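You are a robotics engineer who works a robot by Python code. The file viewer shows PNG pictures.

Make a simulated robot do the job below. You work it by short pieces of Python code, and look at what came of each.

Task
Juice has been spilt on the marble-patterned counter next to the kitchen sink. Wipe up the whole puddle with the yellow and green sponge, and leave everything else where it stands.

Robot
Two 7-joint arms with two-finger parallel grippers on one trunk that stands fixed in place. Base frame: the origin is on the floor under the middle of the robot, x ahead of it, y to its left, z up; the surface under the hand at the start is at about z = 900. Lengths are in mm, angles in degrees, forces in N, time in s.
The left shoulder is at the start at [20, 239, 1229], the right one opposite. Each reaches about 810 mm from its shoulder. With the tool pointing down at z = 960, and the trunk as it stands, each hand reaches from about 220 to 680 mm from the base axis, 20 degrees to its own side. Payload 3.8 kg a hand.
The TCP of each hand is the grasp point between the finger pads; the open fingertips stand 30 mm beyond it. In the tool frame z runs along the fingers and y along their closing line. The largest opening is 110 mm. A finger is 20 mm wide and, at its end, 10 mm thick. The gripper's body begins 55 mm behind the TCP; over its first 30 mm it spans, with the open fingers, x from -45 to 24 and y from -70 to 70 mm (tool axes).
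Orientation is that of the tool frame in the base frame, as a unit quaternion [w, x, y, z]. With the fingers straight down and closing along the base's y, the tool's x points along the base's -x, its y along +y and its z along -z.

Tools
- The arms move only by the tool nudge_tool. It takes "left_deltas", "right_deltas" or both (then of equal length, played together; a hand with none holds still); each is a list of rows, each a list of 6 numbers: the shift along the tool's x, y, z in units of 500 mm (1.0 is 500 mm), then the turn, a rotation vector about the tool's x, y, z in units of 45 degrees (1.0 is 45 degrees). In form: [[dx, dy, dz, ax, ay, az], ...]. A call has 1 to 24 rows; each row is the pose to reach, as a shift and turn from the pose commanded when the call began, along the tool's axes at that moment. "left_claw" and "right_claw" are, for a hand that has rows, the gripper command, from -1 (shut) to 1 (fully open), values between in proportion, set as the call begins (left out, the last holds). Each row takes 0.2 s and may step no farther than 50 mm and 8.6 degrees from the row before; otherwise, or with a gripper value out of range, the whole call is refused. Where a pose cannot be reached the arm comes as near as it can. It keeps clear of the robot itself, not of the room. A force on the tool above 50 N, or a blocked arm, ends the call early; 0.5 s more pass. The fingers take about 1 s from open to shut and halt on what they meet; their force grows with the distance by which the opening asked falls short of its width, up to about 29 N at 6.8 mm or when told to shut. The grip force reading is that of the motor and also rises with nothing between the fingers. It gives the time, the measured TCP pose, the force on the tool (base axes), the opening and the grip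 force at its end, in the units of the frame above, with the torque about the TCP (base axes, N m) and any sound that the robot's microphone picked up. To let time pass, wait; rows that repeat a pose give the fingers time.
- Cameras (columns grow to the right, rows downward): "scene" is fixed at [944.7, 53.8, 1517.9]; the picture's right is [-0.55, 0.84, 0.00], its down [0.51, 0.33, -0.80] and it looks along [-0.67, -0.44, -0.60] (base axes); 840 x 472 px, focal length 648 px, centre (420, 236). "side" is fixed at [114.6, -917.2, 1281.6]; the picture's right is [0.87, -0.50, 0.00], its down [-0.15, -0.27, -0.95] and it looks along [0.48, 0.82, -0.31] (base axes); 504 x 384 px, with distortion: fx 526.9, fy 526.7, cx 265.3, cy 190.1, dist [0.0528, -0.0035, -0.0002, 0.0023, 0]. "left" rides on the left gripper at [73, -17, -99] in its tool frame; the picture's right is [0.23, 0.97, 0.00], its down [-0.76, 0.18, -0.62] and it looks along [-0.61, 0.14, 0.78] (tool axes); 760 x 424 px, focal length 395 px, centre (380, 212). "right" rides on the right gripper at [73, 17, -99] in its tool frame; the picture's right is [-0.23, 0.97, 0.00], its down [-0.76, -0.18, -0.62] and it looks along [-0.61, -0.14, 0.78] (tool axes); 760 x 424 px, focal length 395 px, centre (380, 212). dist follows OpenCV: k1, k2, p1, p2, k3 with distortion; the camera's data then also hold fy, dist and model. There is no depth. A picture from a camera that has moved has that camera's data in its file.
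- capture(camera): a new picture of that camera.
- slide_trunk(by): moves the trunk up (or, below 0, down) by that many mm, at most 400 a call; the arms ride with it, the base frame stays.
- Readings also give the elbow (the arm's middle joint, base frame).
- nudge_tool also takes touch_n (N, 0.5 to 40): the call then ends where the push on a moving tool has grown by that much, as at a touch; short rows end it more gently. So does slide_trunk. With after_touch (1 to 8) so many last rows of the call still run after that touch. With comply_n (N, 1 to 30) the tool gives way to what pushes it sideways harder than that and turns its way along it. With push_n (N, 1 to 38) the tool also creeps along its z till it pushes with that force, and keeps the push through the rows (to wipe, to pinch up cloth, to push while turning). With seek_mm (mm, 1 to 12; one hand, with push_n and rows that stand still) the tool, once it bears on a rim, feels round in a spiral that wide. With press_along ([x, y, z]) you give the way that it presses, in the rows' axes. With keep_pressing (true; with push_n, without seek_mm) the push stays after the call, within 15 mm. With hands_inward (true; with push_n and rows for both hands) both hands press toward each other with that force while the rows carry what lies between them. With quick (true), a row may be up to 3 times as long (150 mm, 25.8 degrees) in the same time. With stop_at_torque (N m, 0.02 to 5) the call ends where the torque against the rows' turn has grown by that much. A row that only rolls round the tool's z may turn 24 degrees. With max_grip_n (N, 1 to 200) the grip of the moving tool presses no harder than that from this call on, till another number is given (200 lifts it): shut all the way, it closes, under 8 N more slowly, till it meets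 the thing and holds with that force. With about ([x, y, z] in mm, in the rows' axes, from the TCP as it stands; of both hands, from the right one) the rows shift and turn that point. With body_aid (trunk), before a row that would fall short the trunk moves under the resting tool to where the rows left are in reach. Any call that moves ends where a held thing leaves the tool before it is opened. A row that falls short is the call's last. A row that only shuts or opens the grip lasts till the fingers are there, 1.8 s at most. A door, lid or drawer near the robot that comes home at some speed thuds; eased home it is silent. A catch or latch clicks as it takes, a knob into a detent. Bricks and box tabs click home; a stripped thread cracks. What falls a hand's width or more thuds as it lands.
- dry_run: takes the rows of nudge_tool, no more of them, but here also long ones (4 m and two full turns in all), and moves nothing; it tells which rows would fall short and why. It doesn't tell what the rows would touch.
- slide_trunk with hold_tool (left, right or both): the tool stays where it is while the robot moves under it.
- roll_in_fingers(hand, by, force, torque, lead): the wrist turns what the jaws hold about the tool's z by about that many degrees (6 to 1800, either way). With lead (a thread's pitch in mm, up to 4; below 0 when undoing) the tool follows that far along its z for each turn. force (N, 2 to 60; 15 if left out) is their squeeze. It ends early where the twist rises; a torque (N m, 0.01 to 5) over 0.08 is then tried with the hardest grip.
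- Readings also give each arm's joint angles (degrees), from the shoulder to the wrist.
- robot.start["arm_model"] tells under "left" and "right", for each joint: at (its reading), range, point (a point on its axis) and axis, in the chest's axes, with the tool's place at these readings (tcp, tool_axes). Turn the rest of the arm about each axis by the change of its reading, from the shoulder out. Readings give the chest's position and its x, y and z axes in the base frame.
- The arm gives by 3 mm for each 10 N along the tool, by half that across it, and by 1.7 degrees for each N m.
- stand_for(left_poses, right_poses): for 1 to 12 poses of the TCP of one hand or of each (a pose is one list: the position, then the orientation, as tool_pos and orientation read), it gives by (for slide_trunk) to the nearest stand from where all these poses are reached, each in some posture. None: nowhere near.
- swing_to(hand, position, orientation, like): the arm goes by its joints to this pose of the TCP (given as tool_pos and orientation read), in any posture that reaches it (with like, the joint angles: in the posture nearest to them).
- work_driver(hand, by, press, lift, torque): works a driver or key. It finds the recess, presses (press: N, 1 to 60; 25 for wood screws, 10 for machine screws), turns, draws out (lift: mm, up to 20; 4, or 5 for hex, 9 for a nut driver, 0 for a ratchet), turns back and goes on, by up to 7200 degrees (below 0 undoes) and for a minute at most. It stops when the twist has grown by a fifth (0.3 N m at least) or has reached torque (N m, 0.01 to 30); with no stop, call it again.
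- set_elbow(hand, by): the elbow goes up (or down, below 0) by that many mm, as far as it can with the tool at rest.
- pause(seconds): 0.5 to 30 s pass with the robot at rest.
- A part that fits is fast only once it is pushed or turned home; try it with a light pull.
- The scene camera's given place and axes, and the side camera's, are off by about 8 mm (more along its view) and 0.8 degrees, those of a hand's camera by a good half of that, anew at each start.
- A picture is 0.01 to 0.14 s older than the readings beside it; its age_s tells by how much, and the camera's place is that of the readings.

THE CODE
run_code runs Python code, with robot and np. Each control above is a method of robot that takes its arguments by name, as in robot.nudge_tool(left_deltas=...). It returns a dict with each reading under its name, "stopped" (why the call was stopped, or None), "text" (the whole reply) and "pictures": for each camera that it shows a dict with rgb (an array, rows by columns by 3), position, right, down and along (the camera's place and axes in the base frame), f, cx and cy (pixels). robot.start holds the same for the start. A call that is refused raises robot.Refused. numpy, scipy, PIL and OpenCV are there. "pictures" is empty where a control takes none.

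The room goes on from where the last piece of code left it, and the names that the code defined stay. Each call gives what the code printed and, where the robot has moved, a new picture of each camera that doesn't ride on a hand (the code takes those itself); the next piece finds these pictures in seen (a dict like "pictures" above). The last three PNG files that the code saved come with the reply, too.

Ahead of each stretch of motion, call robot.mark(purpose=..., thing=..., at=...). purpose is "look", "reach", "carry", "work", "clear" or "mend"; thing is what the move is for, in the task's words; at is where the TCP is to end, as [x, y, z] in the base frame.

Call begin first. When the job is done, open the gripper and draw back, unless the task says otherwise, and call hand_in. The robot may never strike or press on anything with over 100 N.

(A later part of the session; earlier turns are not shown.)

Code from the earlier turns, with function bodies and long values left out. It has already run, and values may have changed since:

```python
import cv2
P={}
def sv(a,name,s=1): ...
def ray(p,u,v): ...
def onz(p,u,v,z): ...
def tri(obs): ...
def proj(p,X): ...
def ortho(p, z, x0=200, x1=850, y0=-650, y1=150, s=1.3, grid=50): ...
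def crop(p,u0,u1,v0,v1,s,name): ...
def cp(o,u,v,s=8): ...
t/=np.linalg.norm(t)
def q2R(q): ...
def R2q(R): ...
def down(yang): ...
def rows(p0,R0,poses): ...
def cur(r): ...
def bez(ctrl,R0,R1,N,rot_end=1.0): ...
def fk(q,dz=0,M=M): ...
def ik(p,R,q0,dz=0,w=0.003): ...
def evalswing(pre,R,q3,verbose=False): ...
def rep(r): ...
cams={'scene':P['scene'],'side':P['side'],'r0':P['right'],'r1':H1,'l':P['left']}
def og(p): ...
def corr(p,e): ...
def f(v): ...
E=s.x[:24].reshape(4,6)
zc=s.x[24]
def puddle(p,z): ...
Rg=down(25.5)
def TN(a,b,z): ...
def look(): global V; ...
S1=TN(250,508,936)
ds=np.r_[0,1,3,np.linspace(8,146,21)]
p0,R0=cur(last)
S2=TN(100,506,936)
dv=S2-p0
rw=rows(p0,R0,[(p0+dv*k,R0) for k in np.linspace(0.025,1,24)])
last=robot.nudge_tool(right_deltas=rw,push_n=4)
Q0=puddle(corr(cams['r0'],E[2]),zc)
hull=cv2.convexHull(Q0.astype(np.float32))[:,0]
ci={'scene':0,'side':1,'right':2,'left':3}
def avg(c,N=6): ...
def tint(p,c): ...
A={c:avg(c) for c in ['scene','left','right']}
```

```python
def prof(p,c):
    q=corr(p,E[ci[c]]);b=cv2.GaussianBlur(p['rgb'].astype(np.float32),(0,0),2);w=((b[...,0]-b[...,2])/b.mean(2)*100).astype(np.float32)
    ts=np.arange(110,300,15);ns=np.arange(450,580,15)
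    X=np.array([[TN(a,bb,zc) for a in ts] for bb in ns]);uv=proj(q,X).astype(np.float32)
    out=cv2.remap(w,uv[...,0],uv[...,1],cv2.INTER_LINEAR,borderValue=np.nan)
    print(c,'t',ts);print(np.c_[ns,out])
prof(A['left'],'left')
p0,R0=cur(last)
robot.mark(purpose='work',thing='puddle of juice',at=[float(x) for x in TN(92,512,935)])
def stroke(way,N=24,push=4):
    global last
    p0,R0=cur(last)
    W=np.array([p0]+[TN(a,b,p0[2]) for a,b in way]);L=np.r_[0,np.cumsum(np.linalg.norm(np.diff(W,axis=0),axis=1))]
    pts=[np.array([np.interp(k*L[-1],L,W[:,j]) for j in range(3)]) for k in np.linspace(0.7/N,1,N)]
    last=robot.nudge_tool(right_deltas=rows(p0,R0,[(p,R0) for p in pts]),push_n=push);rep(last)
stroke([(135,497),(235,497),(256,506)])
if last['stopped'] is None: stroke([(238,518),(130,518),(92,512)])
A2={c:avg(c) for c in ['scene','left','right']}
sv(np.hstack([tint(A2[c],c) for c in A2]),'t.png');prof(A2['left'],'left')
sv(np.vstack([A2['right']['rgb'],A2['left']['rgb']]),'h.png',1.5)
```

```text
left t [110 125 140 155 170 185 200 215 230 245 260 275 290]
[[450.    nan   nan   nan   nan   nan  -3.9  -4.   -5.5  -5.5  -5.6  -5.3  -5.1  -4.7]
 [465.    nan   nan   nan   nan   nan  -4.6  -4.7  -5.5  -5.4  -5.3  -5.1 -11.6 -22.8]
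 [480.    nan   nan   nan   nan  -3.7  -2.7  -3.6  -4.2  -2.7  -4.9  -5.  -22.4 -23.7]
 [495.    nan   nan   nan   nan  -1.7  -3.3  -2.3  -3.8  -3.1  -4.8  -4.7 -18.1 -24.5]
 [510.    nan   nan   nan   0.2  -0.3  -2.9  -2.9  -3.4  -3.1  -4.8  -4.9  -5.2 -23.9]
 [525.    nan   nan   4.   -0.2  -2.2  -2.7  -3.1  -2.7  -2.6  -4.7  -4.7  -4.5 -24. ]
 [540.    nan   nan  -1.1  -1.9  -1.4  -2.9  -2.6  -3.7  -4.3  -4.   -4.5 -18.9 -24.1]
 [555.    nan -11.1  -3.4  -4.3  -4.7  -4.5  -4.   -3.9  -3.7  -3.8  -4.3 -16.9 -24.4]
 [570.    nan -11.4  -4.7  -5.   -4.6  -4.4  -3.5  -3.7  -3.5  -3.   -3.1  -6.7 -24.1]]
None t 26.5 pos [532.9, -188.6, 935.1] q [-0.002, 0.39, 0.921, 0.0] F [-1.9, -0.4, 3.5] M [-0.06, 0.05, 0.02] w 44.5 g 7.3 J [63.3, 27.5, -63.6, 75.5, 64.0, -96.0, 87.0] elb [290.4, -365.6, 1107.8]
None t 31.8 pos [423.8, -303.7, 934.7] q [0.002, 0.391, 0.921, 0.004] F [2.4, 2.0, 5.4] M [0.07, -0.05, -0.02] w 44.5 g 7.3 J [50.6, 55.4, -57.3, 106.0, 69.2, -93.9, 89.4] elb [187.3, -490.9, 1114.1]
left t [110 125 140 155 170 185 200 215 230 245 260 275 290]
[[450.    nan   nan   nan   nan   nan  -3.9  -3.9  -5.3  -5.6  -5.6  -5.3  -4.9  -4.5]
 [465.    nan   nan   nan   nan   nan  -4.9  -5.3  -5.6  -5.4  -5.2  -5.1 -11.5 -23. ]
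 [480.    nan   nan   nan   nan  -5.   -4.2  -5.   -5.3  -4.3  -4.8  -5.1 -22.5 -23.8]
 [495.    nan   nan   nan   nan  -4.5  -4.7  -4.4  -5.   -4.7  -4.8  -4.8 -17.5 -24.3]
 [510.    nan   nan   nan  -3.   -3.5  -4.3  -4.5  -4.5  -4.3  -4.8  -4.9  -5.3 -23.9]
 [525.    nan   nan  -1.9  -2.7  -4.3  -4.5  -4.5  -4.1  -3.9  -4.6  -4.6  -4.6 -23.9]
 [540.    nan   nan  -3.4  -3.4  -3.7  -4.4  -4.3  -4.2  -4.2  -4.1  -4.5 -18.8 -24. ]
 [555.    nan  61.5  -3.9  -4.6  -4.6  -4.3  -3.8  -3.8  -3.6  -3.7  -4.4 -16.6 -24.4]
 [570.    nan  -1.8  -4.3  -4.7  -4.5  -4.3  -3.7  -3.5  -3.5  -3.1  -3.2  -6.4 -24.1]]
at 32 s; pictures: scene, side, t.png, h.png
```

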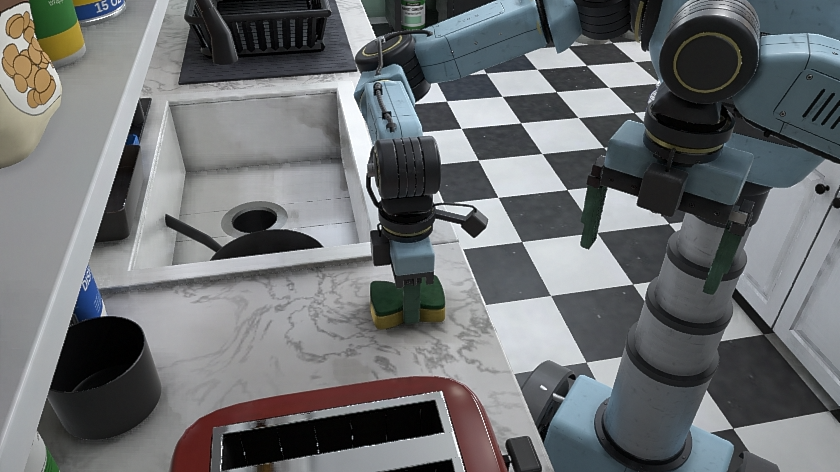

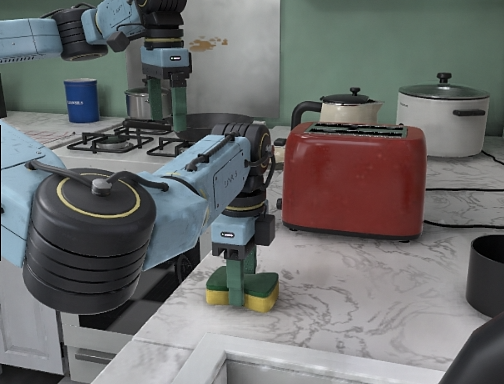

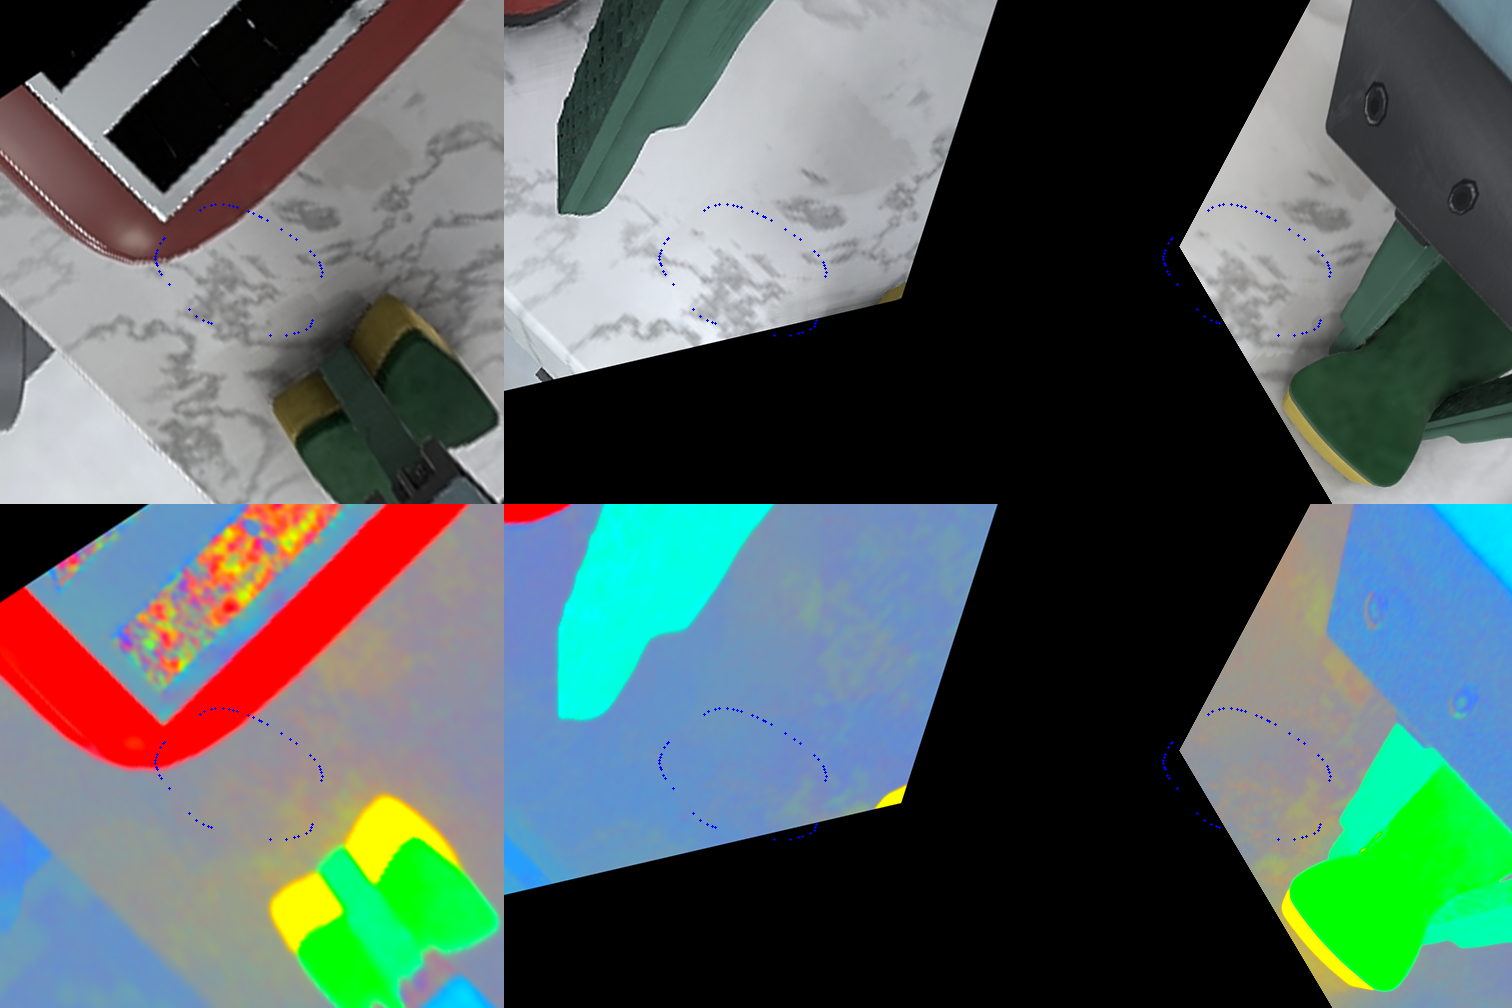

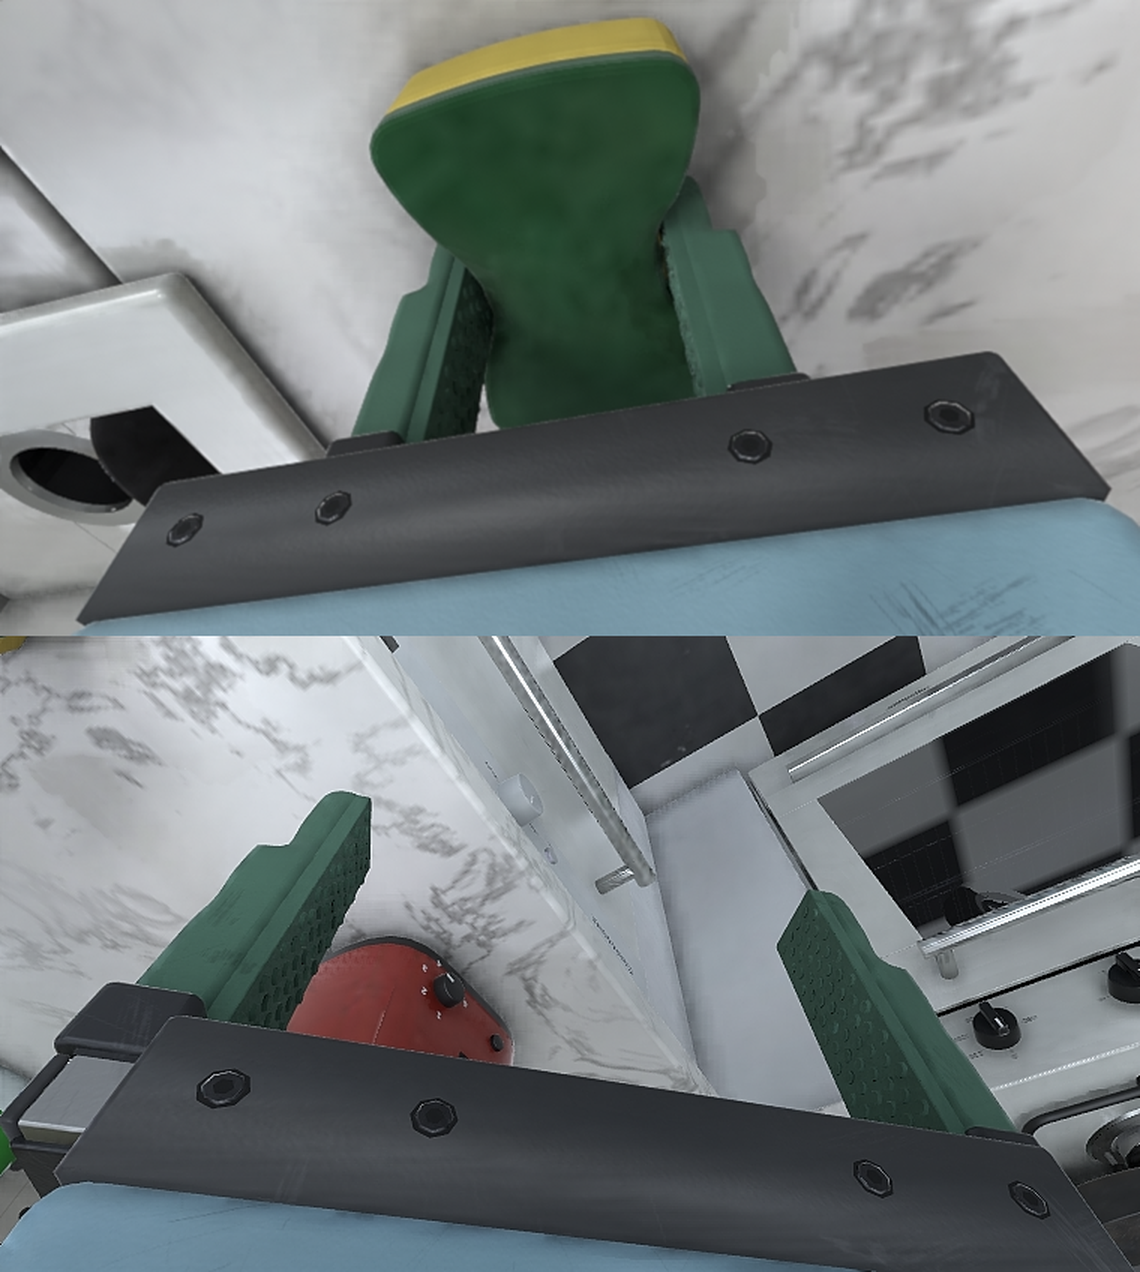

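```python
p0,R0=cur(last)
G1=np.array([592.5,-450.5,939.0])
path=bez([p0,p0+[0,0,58],G1+[-6,6,55],G1],R0,Rg,11,0.85)
path=path[:-1]+[(G1+[0,0,4],Rg),(G1,Rg)]
rw=rows(p0,R0,path)
d=robot.dry_run(right_deltas=rw);print(d['text'])
if 'fall short' not in d['text']:
    robot.mark(purpose='carry',thing='yellow and green sponge',at=[float(x) for x in G1])
    last=robot.nudge_tool(right_deltas=rw);rep(last)
A3={c:avg(c) for c in ['scene','left','side']}
sv(np.hstack([tint(A3[c],c) for c in A3]),'t.png');prof(A3['left'],'left');prof(A3['side'],'side');prof(P['side'],'side')
crop(A3['side'],180,480,210,360,4,'c1.png')
```

```text
every row is in reach
None t 34.6 pos [592.0, -450.8, 937.5] q [0.001, 0.531, 0.847, -0.005] F [-0.4, -0.1, 1.5] M [0.03, 0.03, 0.01] w 44.4 g 6.9 J [73.3, 29.7, -56.8, 23.9, 61.3, -86.6, 55.0] elb [306.2, -378.5, 1160.8]
left t [110 125 140 155 170 185 200 215 230 245 260 275 290]
[[450.    nan   nan   nan   nan   nan  -4.8  -4.3  -5.5  -5.7  -5.8  -5.6  -5.2  -4.8]
 [465.    nan   nan   nan   nan   nan  -4.9  -5.   -5.5  -5.6  -5.6  -5.6 -11.3 -22.6]
 [480.    nan   nan   nan   nan  -5.   -4.3  -4.9  -5.3  -4.8  -5.3  -5.6 -22.2 -23.5]
 [495.    nan   nan   nan   nan  -4.8  -5.1  -4.4  -5.3  -5.3  -5.3  -5.3 -17.7 -24.3]
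 [510.    nan   nan   nan  -4.5  -4.6  -4.8  -4.6  -5.   -5.   -5.3  -5.2  -5.5 -23.8]
 [525.    nan   nan  -5.2  -4.8  -5.   -4.8  -4.4  -4.6  -4.3  -4.8  -4.9  -4.9 -24.2]
 [540.    nan   nan  -4.4  -4.6  -4.6  -4.6  -4.4  -4.2  -4.2  -4.2  -4.7 -18.5 -24.1]
 [555.    nan  -5.6  -4.7  -4.6  -4.5  -4.   -3.8  -4.1  -4.2  -4.2  -4.5 -17.4 -24.3]
 [570.    nan  -5.6  -4.9  -4.8  -4.   -4.2  -3.7  -3.8  -4.1  -3.4  -3.6  -6.8 -24.2]]
side t [110 125 140 155 170 185 200 215 230 245 260 275 290]
[[450.    0.1   0.4   0.7   0.8   0.8   0.5   0.5  -0.1  -0.5  -0.5  -0.3  -0.2   0. ]
 [465.   -0.1   0.2   0.4   0.5   0.4   0.4   0.2  -0.2  -0.4  -0.3  -0.2  -0.2  -0. ]
 [480.    0.1   0.2   0.8   0.5   0.9   0.9   0.6   0.3   0.2   0.1  -0.   -0.1   0.1]
 [495.   -0.1   0.    0.2   0.6   0.7   0.9   1.    0.2   0.1   0.    0.    0.3   0.5]
 [510.   -0.3   0.1   0.2   0.6   1.    0.9   0.7   0.4   0.3   0.2   0.2   0.5   0.8]
 [525.   -0.2   0.2   0.2   0.8   1.    0.9   1.    1.    1.    0.9   0.9   1.2   1.4]
 [540.   -0.1   0.7   0.9   1.    1.2   1.4   1.6   1.7   1.7   1.7   1.5   1.4   1.5]
 [555.    0.1   0.6   0.9   1.2   1.8   2.6   2.6   2.3   2.3   2.    1.8   1.8   2. ]
 [570.    0.6   1.1   1.5   1.5   2.1   2.5   2.9   2.9   2.8   2.7   2.5   2.2   2.2]]
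side t [110 125 140 155 170 185 200 215 230 245 260 275 290]
[[450.    0.1   0.3   0.8   1.    1.2   0.9   0.6  -0.1  -0.4  -0.3  -0.1  -0.1  -0.1]
 [465.    0.4   0.5   0.4   0.4   0.5   0.8   1.2   0.7   0.4   0.2  -0.   -0.2  -0. ]
 [480.    0.3   0.4   1.    0.8   7.4  38.6  40.8  33.5  16.3   2.3   0.2   0.1  -0. ]
 [495.    0.3   0.5   1.1  19.2  49.2  56.6  56.1  47.6  21.7   1.6   0.1   0.1   0.1]
 [510.    0.1   0.6  11.5  42.9  55.2  54.4  48.9  41.6  17.5   1.3   0.2   0.4   0.6]
 [525.    0.3   0.8   4.8  27.9  45.   44.3  41.4  31.8   6.9   0.8   0.4   0.8   1.1]
 [540.    0.7   1.2   1.7  10.9  27.4  21.4   9.    2.    1.4   1.6   1.4   1.5   1.7]
 [555.    0.7   1.    1.4   1.6   2.1   2.7   2.4   1.9   2.    2.    1.9   2.    2.3]
 [570.    1.4   1.8   1.9   1.9   2.3   2.6   2.9   2.9   3.    3.    2.8   2.6   2.6]]
at 35 s; pictures: scene, side, t.png, c1.png
```

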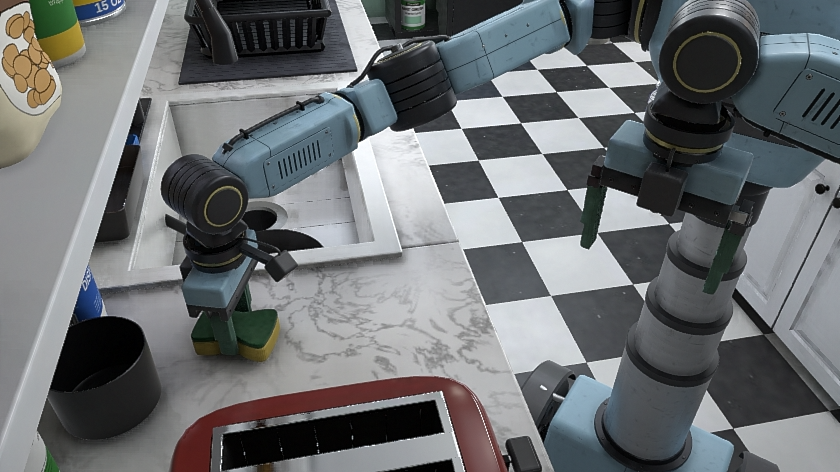

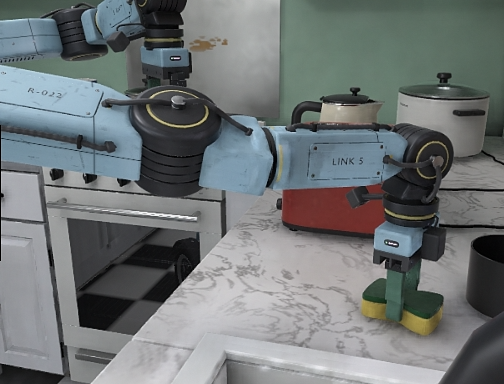

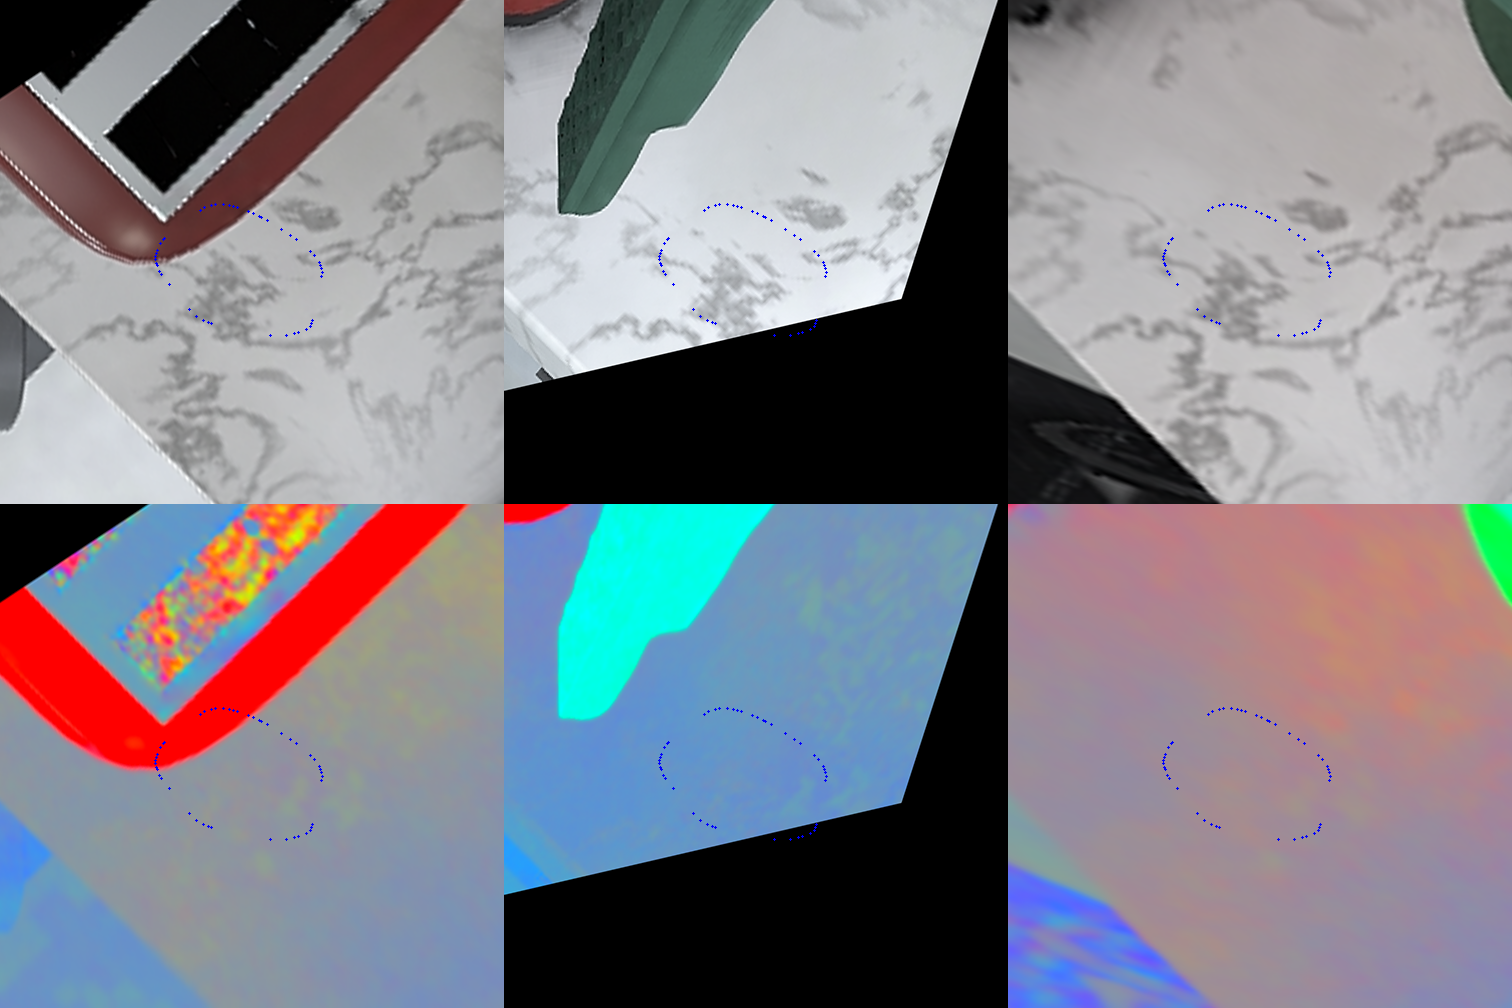

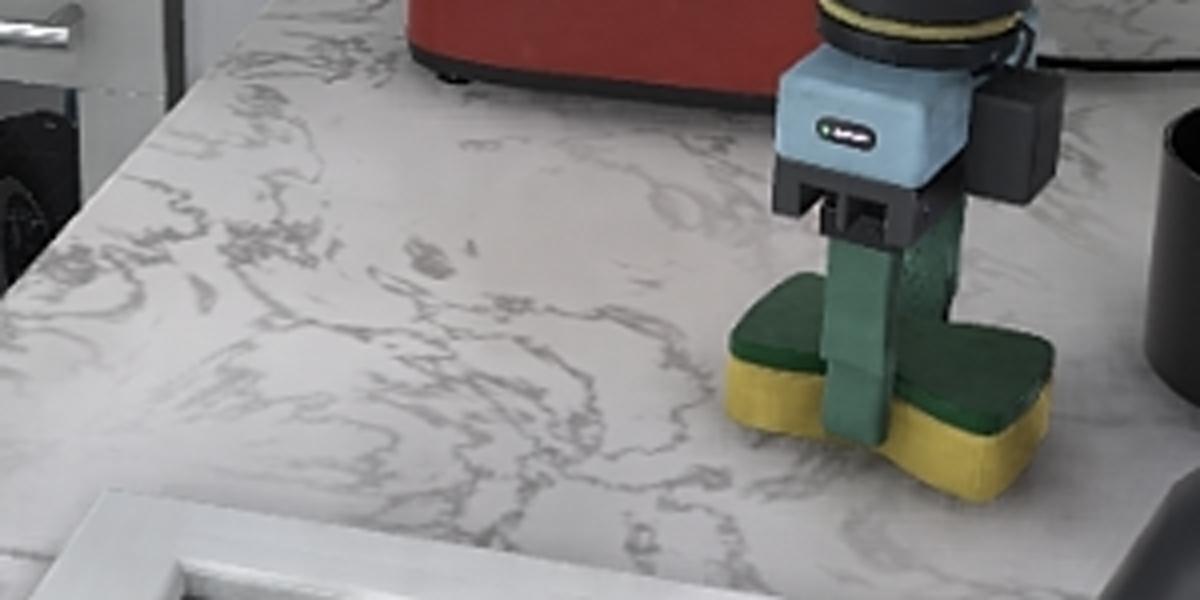

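```python
p0,R0=cur(last)
End=np.array([485,-400,1065.])
path=[(p0,R0)]*4+bez([p0,p0+[-2,1,80],End],R0,R0,7)
rw=rows(p0,R0,path)
d=robot.dry_run(right_deltas=rw);print(d['text'])
if 'fall short' not in d['text']:
    robot.mark(purpose='clear',thing='yellow and green sponge',at=[float(x) for x in End])
    last=robot.nudge_tool(right_deltas=rw,right_claw=1);rep(last)
F={c:robot.capture(camera=c)['pictures'][c] for c in ['scene','right']}
sv(np.vstack([P['scene']['rgb'],F['scene']['rgb'],np.clip(3*np.abs(P['scene']['rgb'].astype(float)-F['scene']['rgb']),0,255)]),'d.png');sv(F['right']['rgb'],'h.png',1.5)
```

```text
every row is in reach
None t 37.9 pos [485.4, -400.7, 1065.5] q [0.001, 0.531, 0.848, -0.005] F [0.2, -0.3, 0.3] M [0.01, 0.03, -0.04] w 109.2 g 0.2 J [70.3, 56.3, -55.9, 86.2, 77.2, -106.9, 88.9] elb [213.4, -494.6, 1175.9]
at 38 s; pictures: scene, side, d.png, h.png
```

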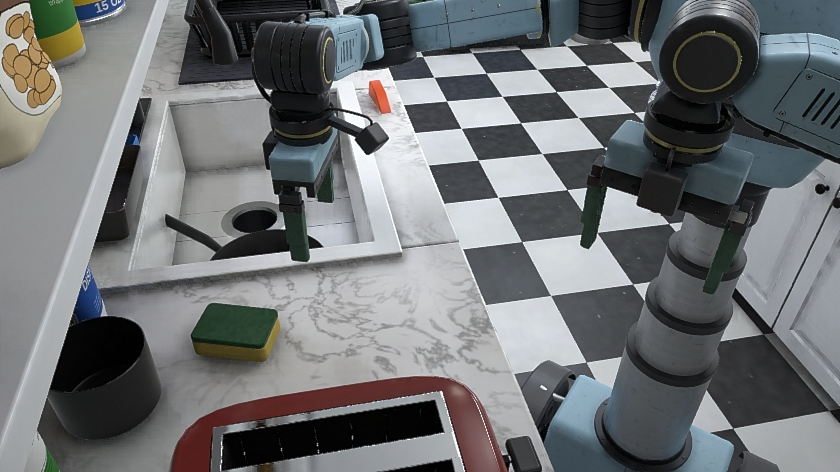

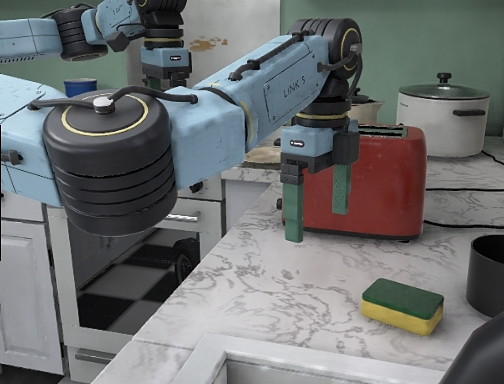

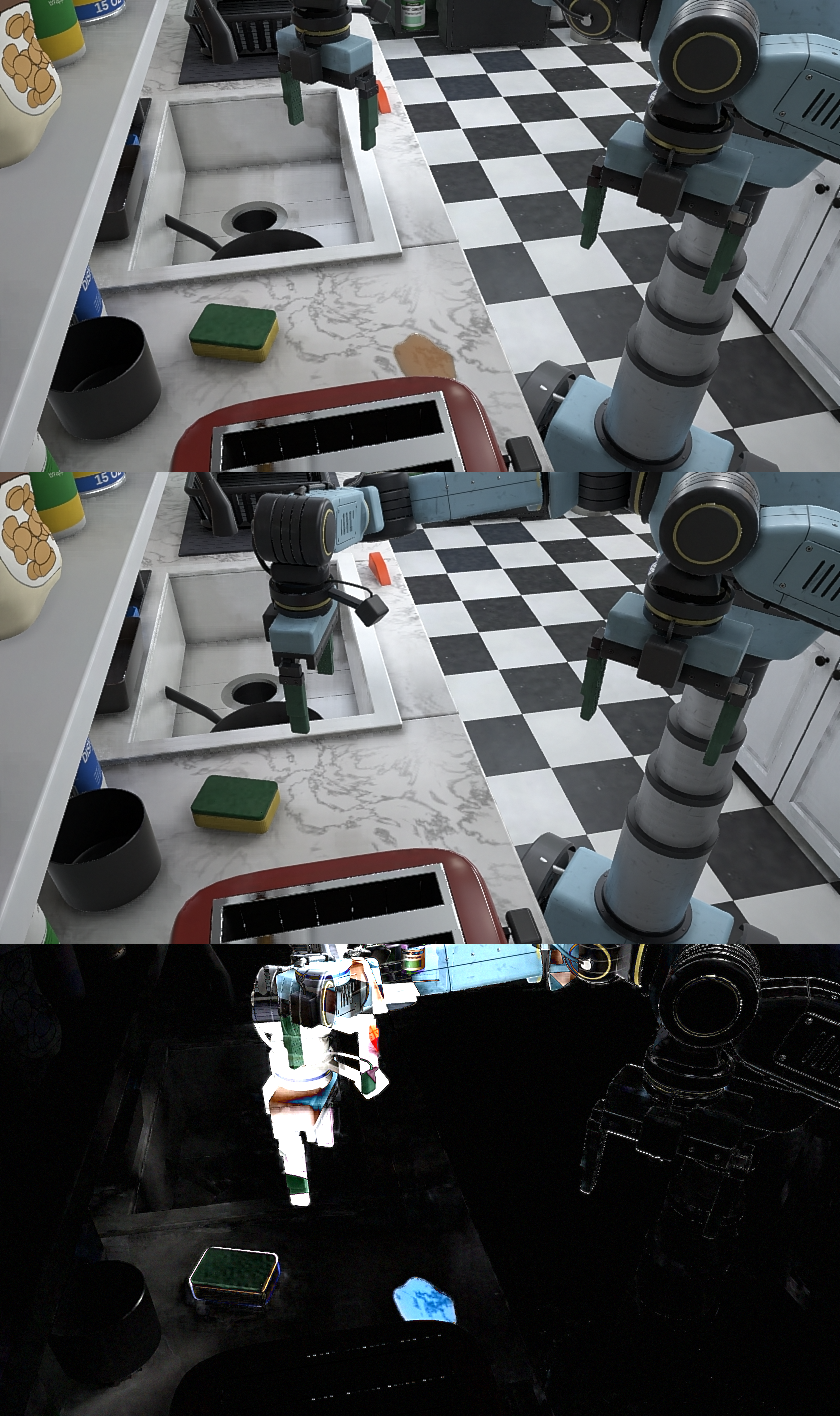

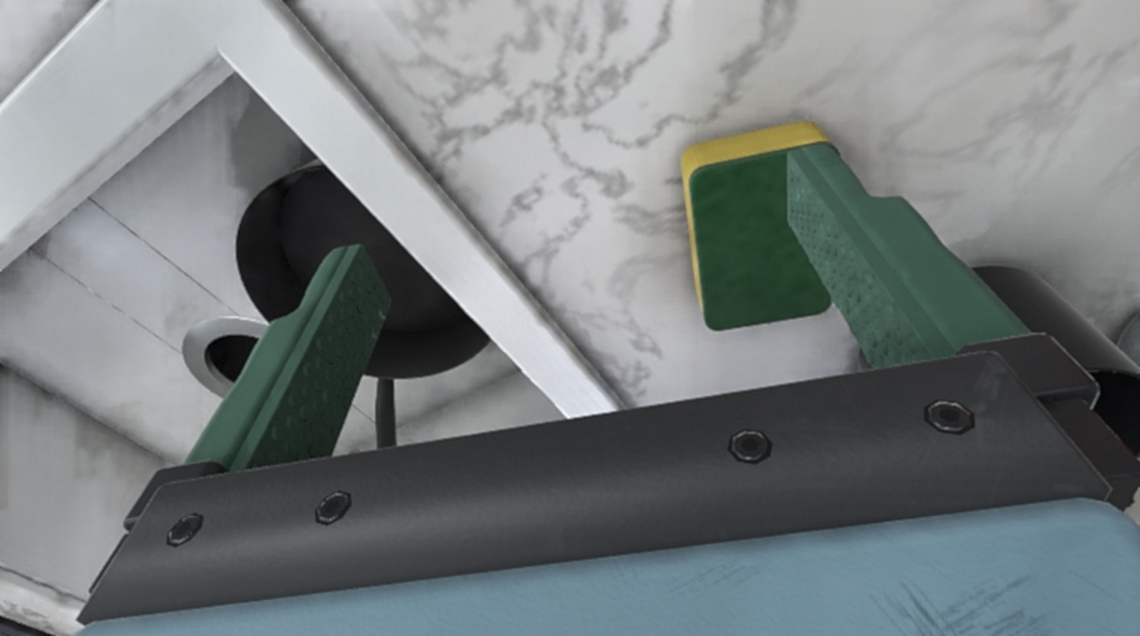

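Request:
hand_in()

```text
Handed in.
```

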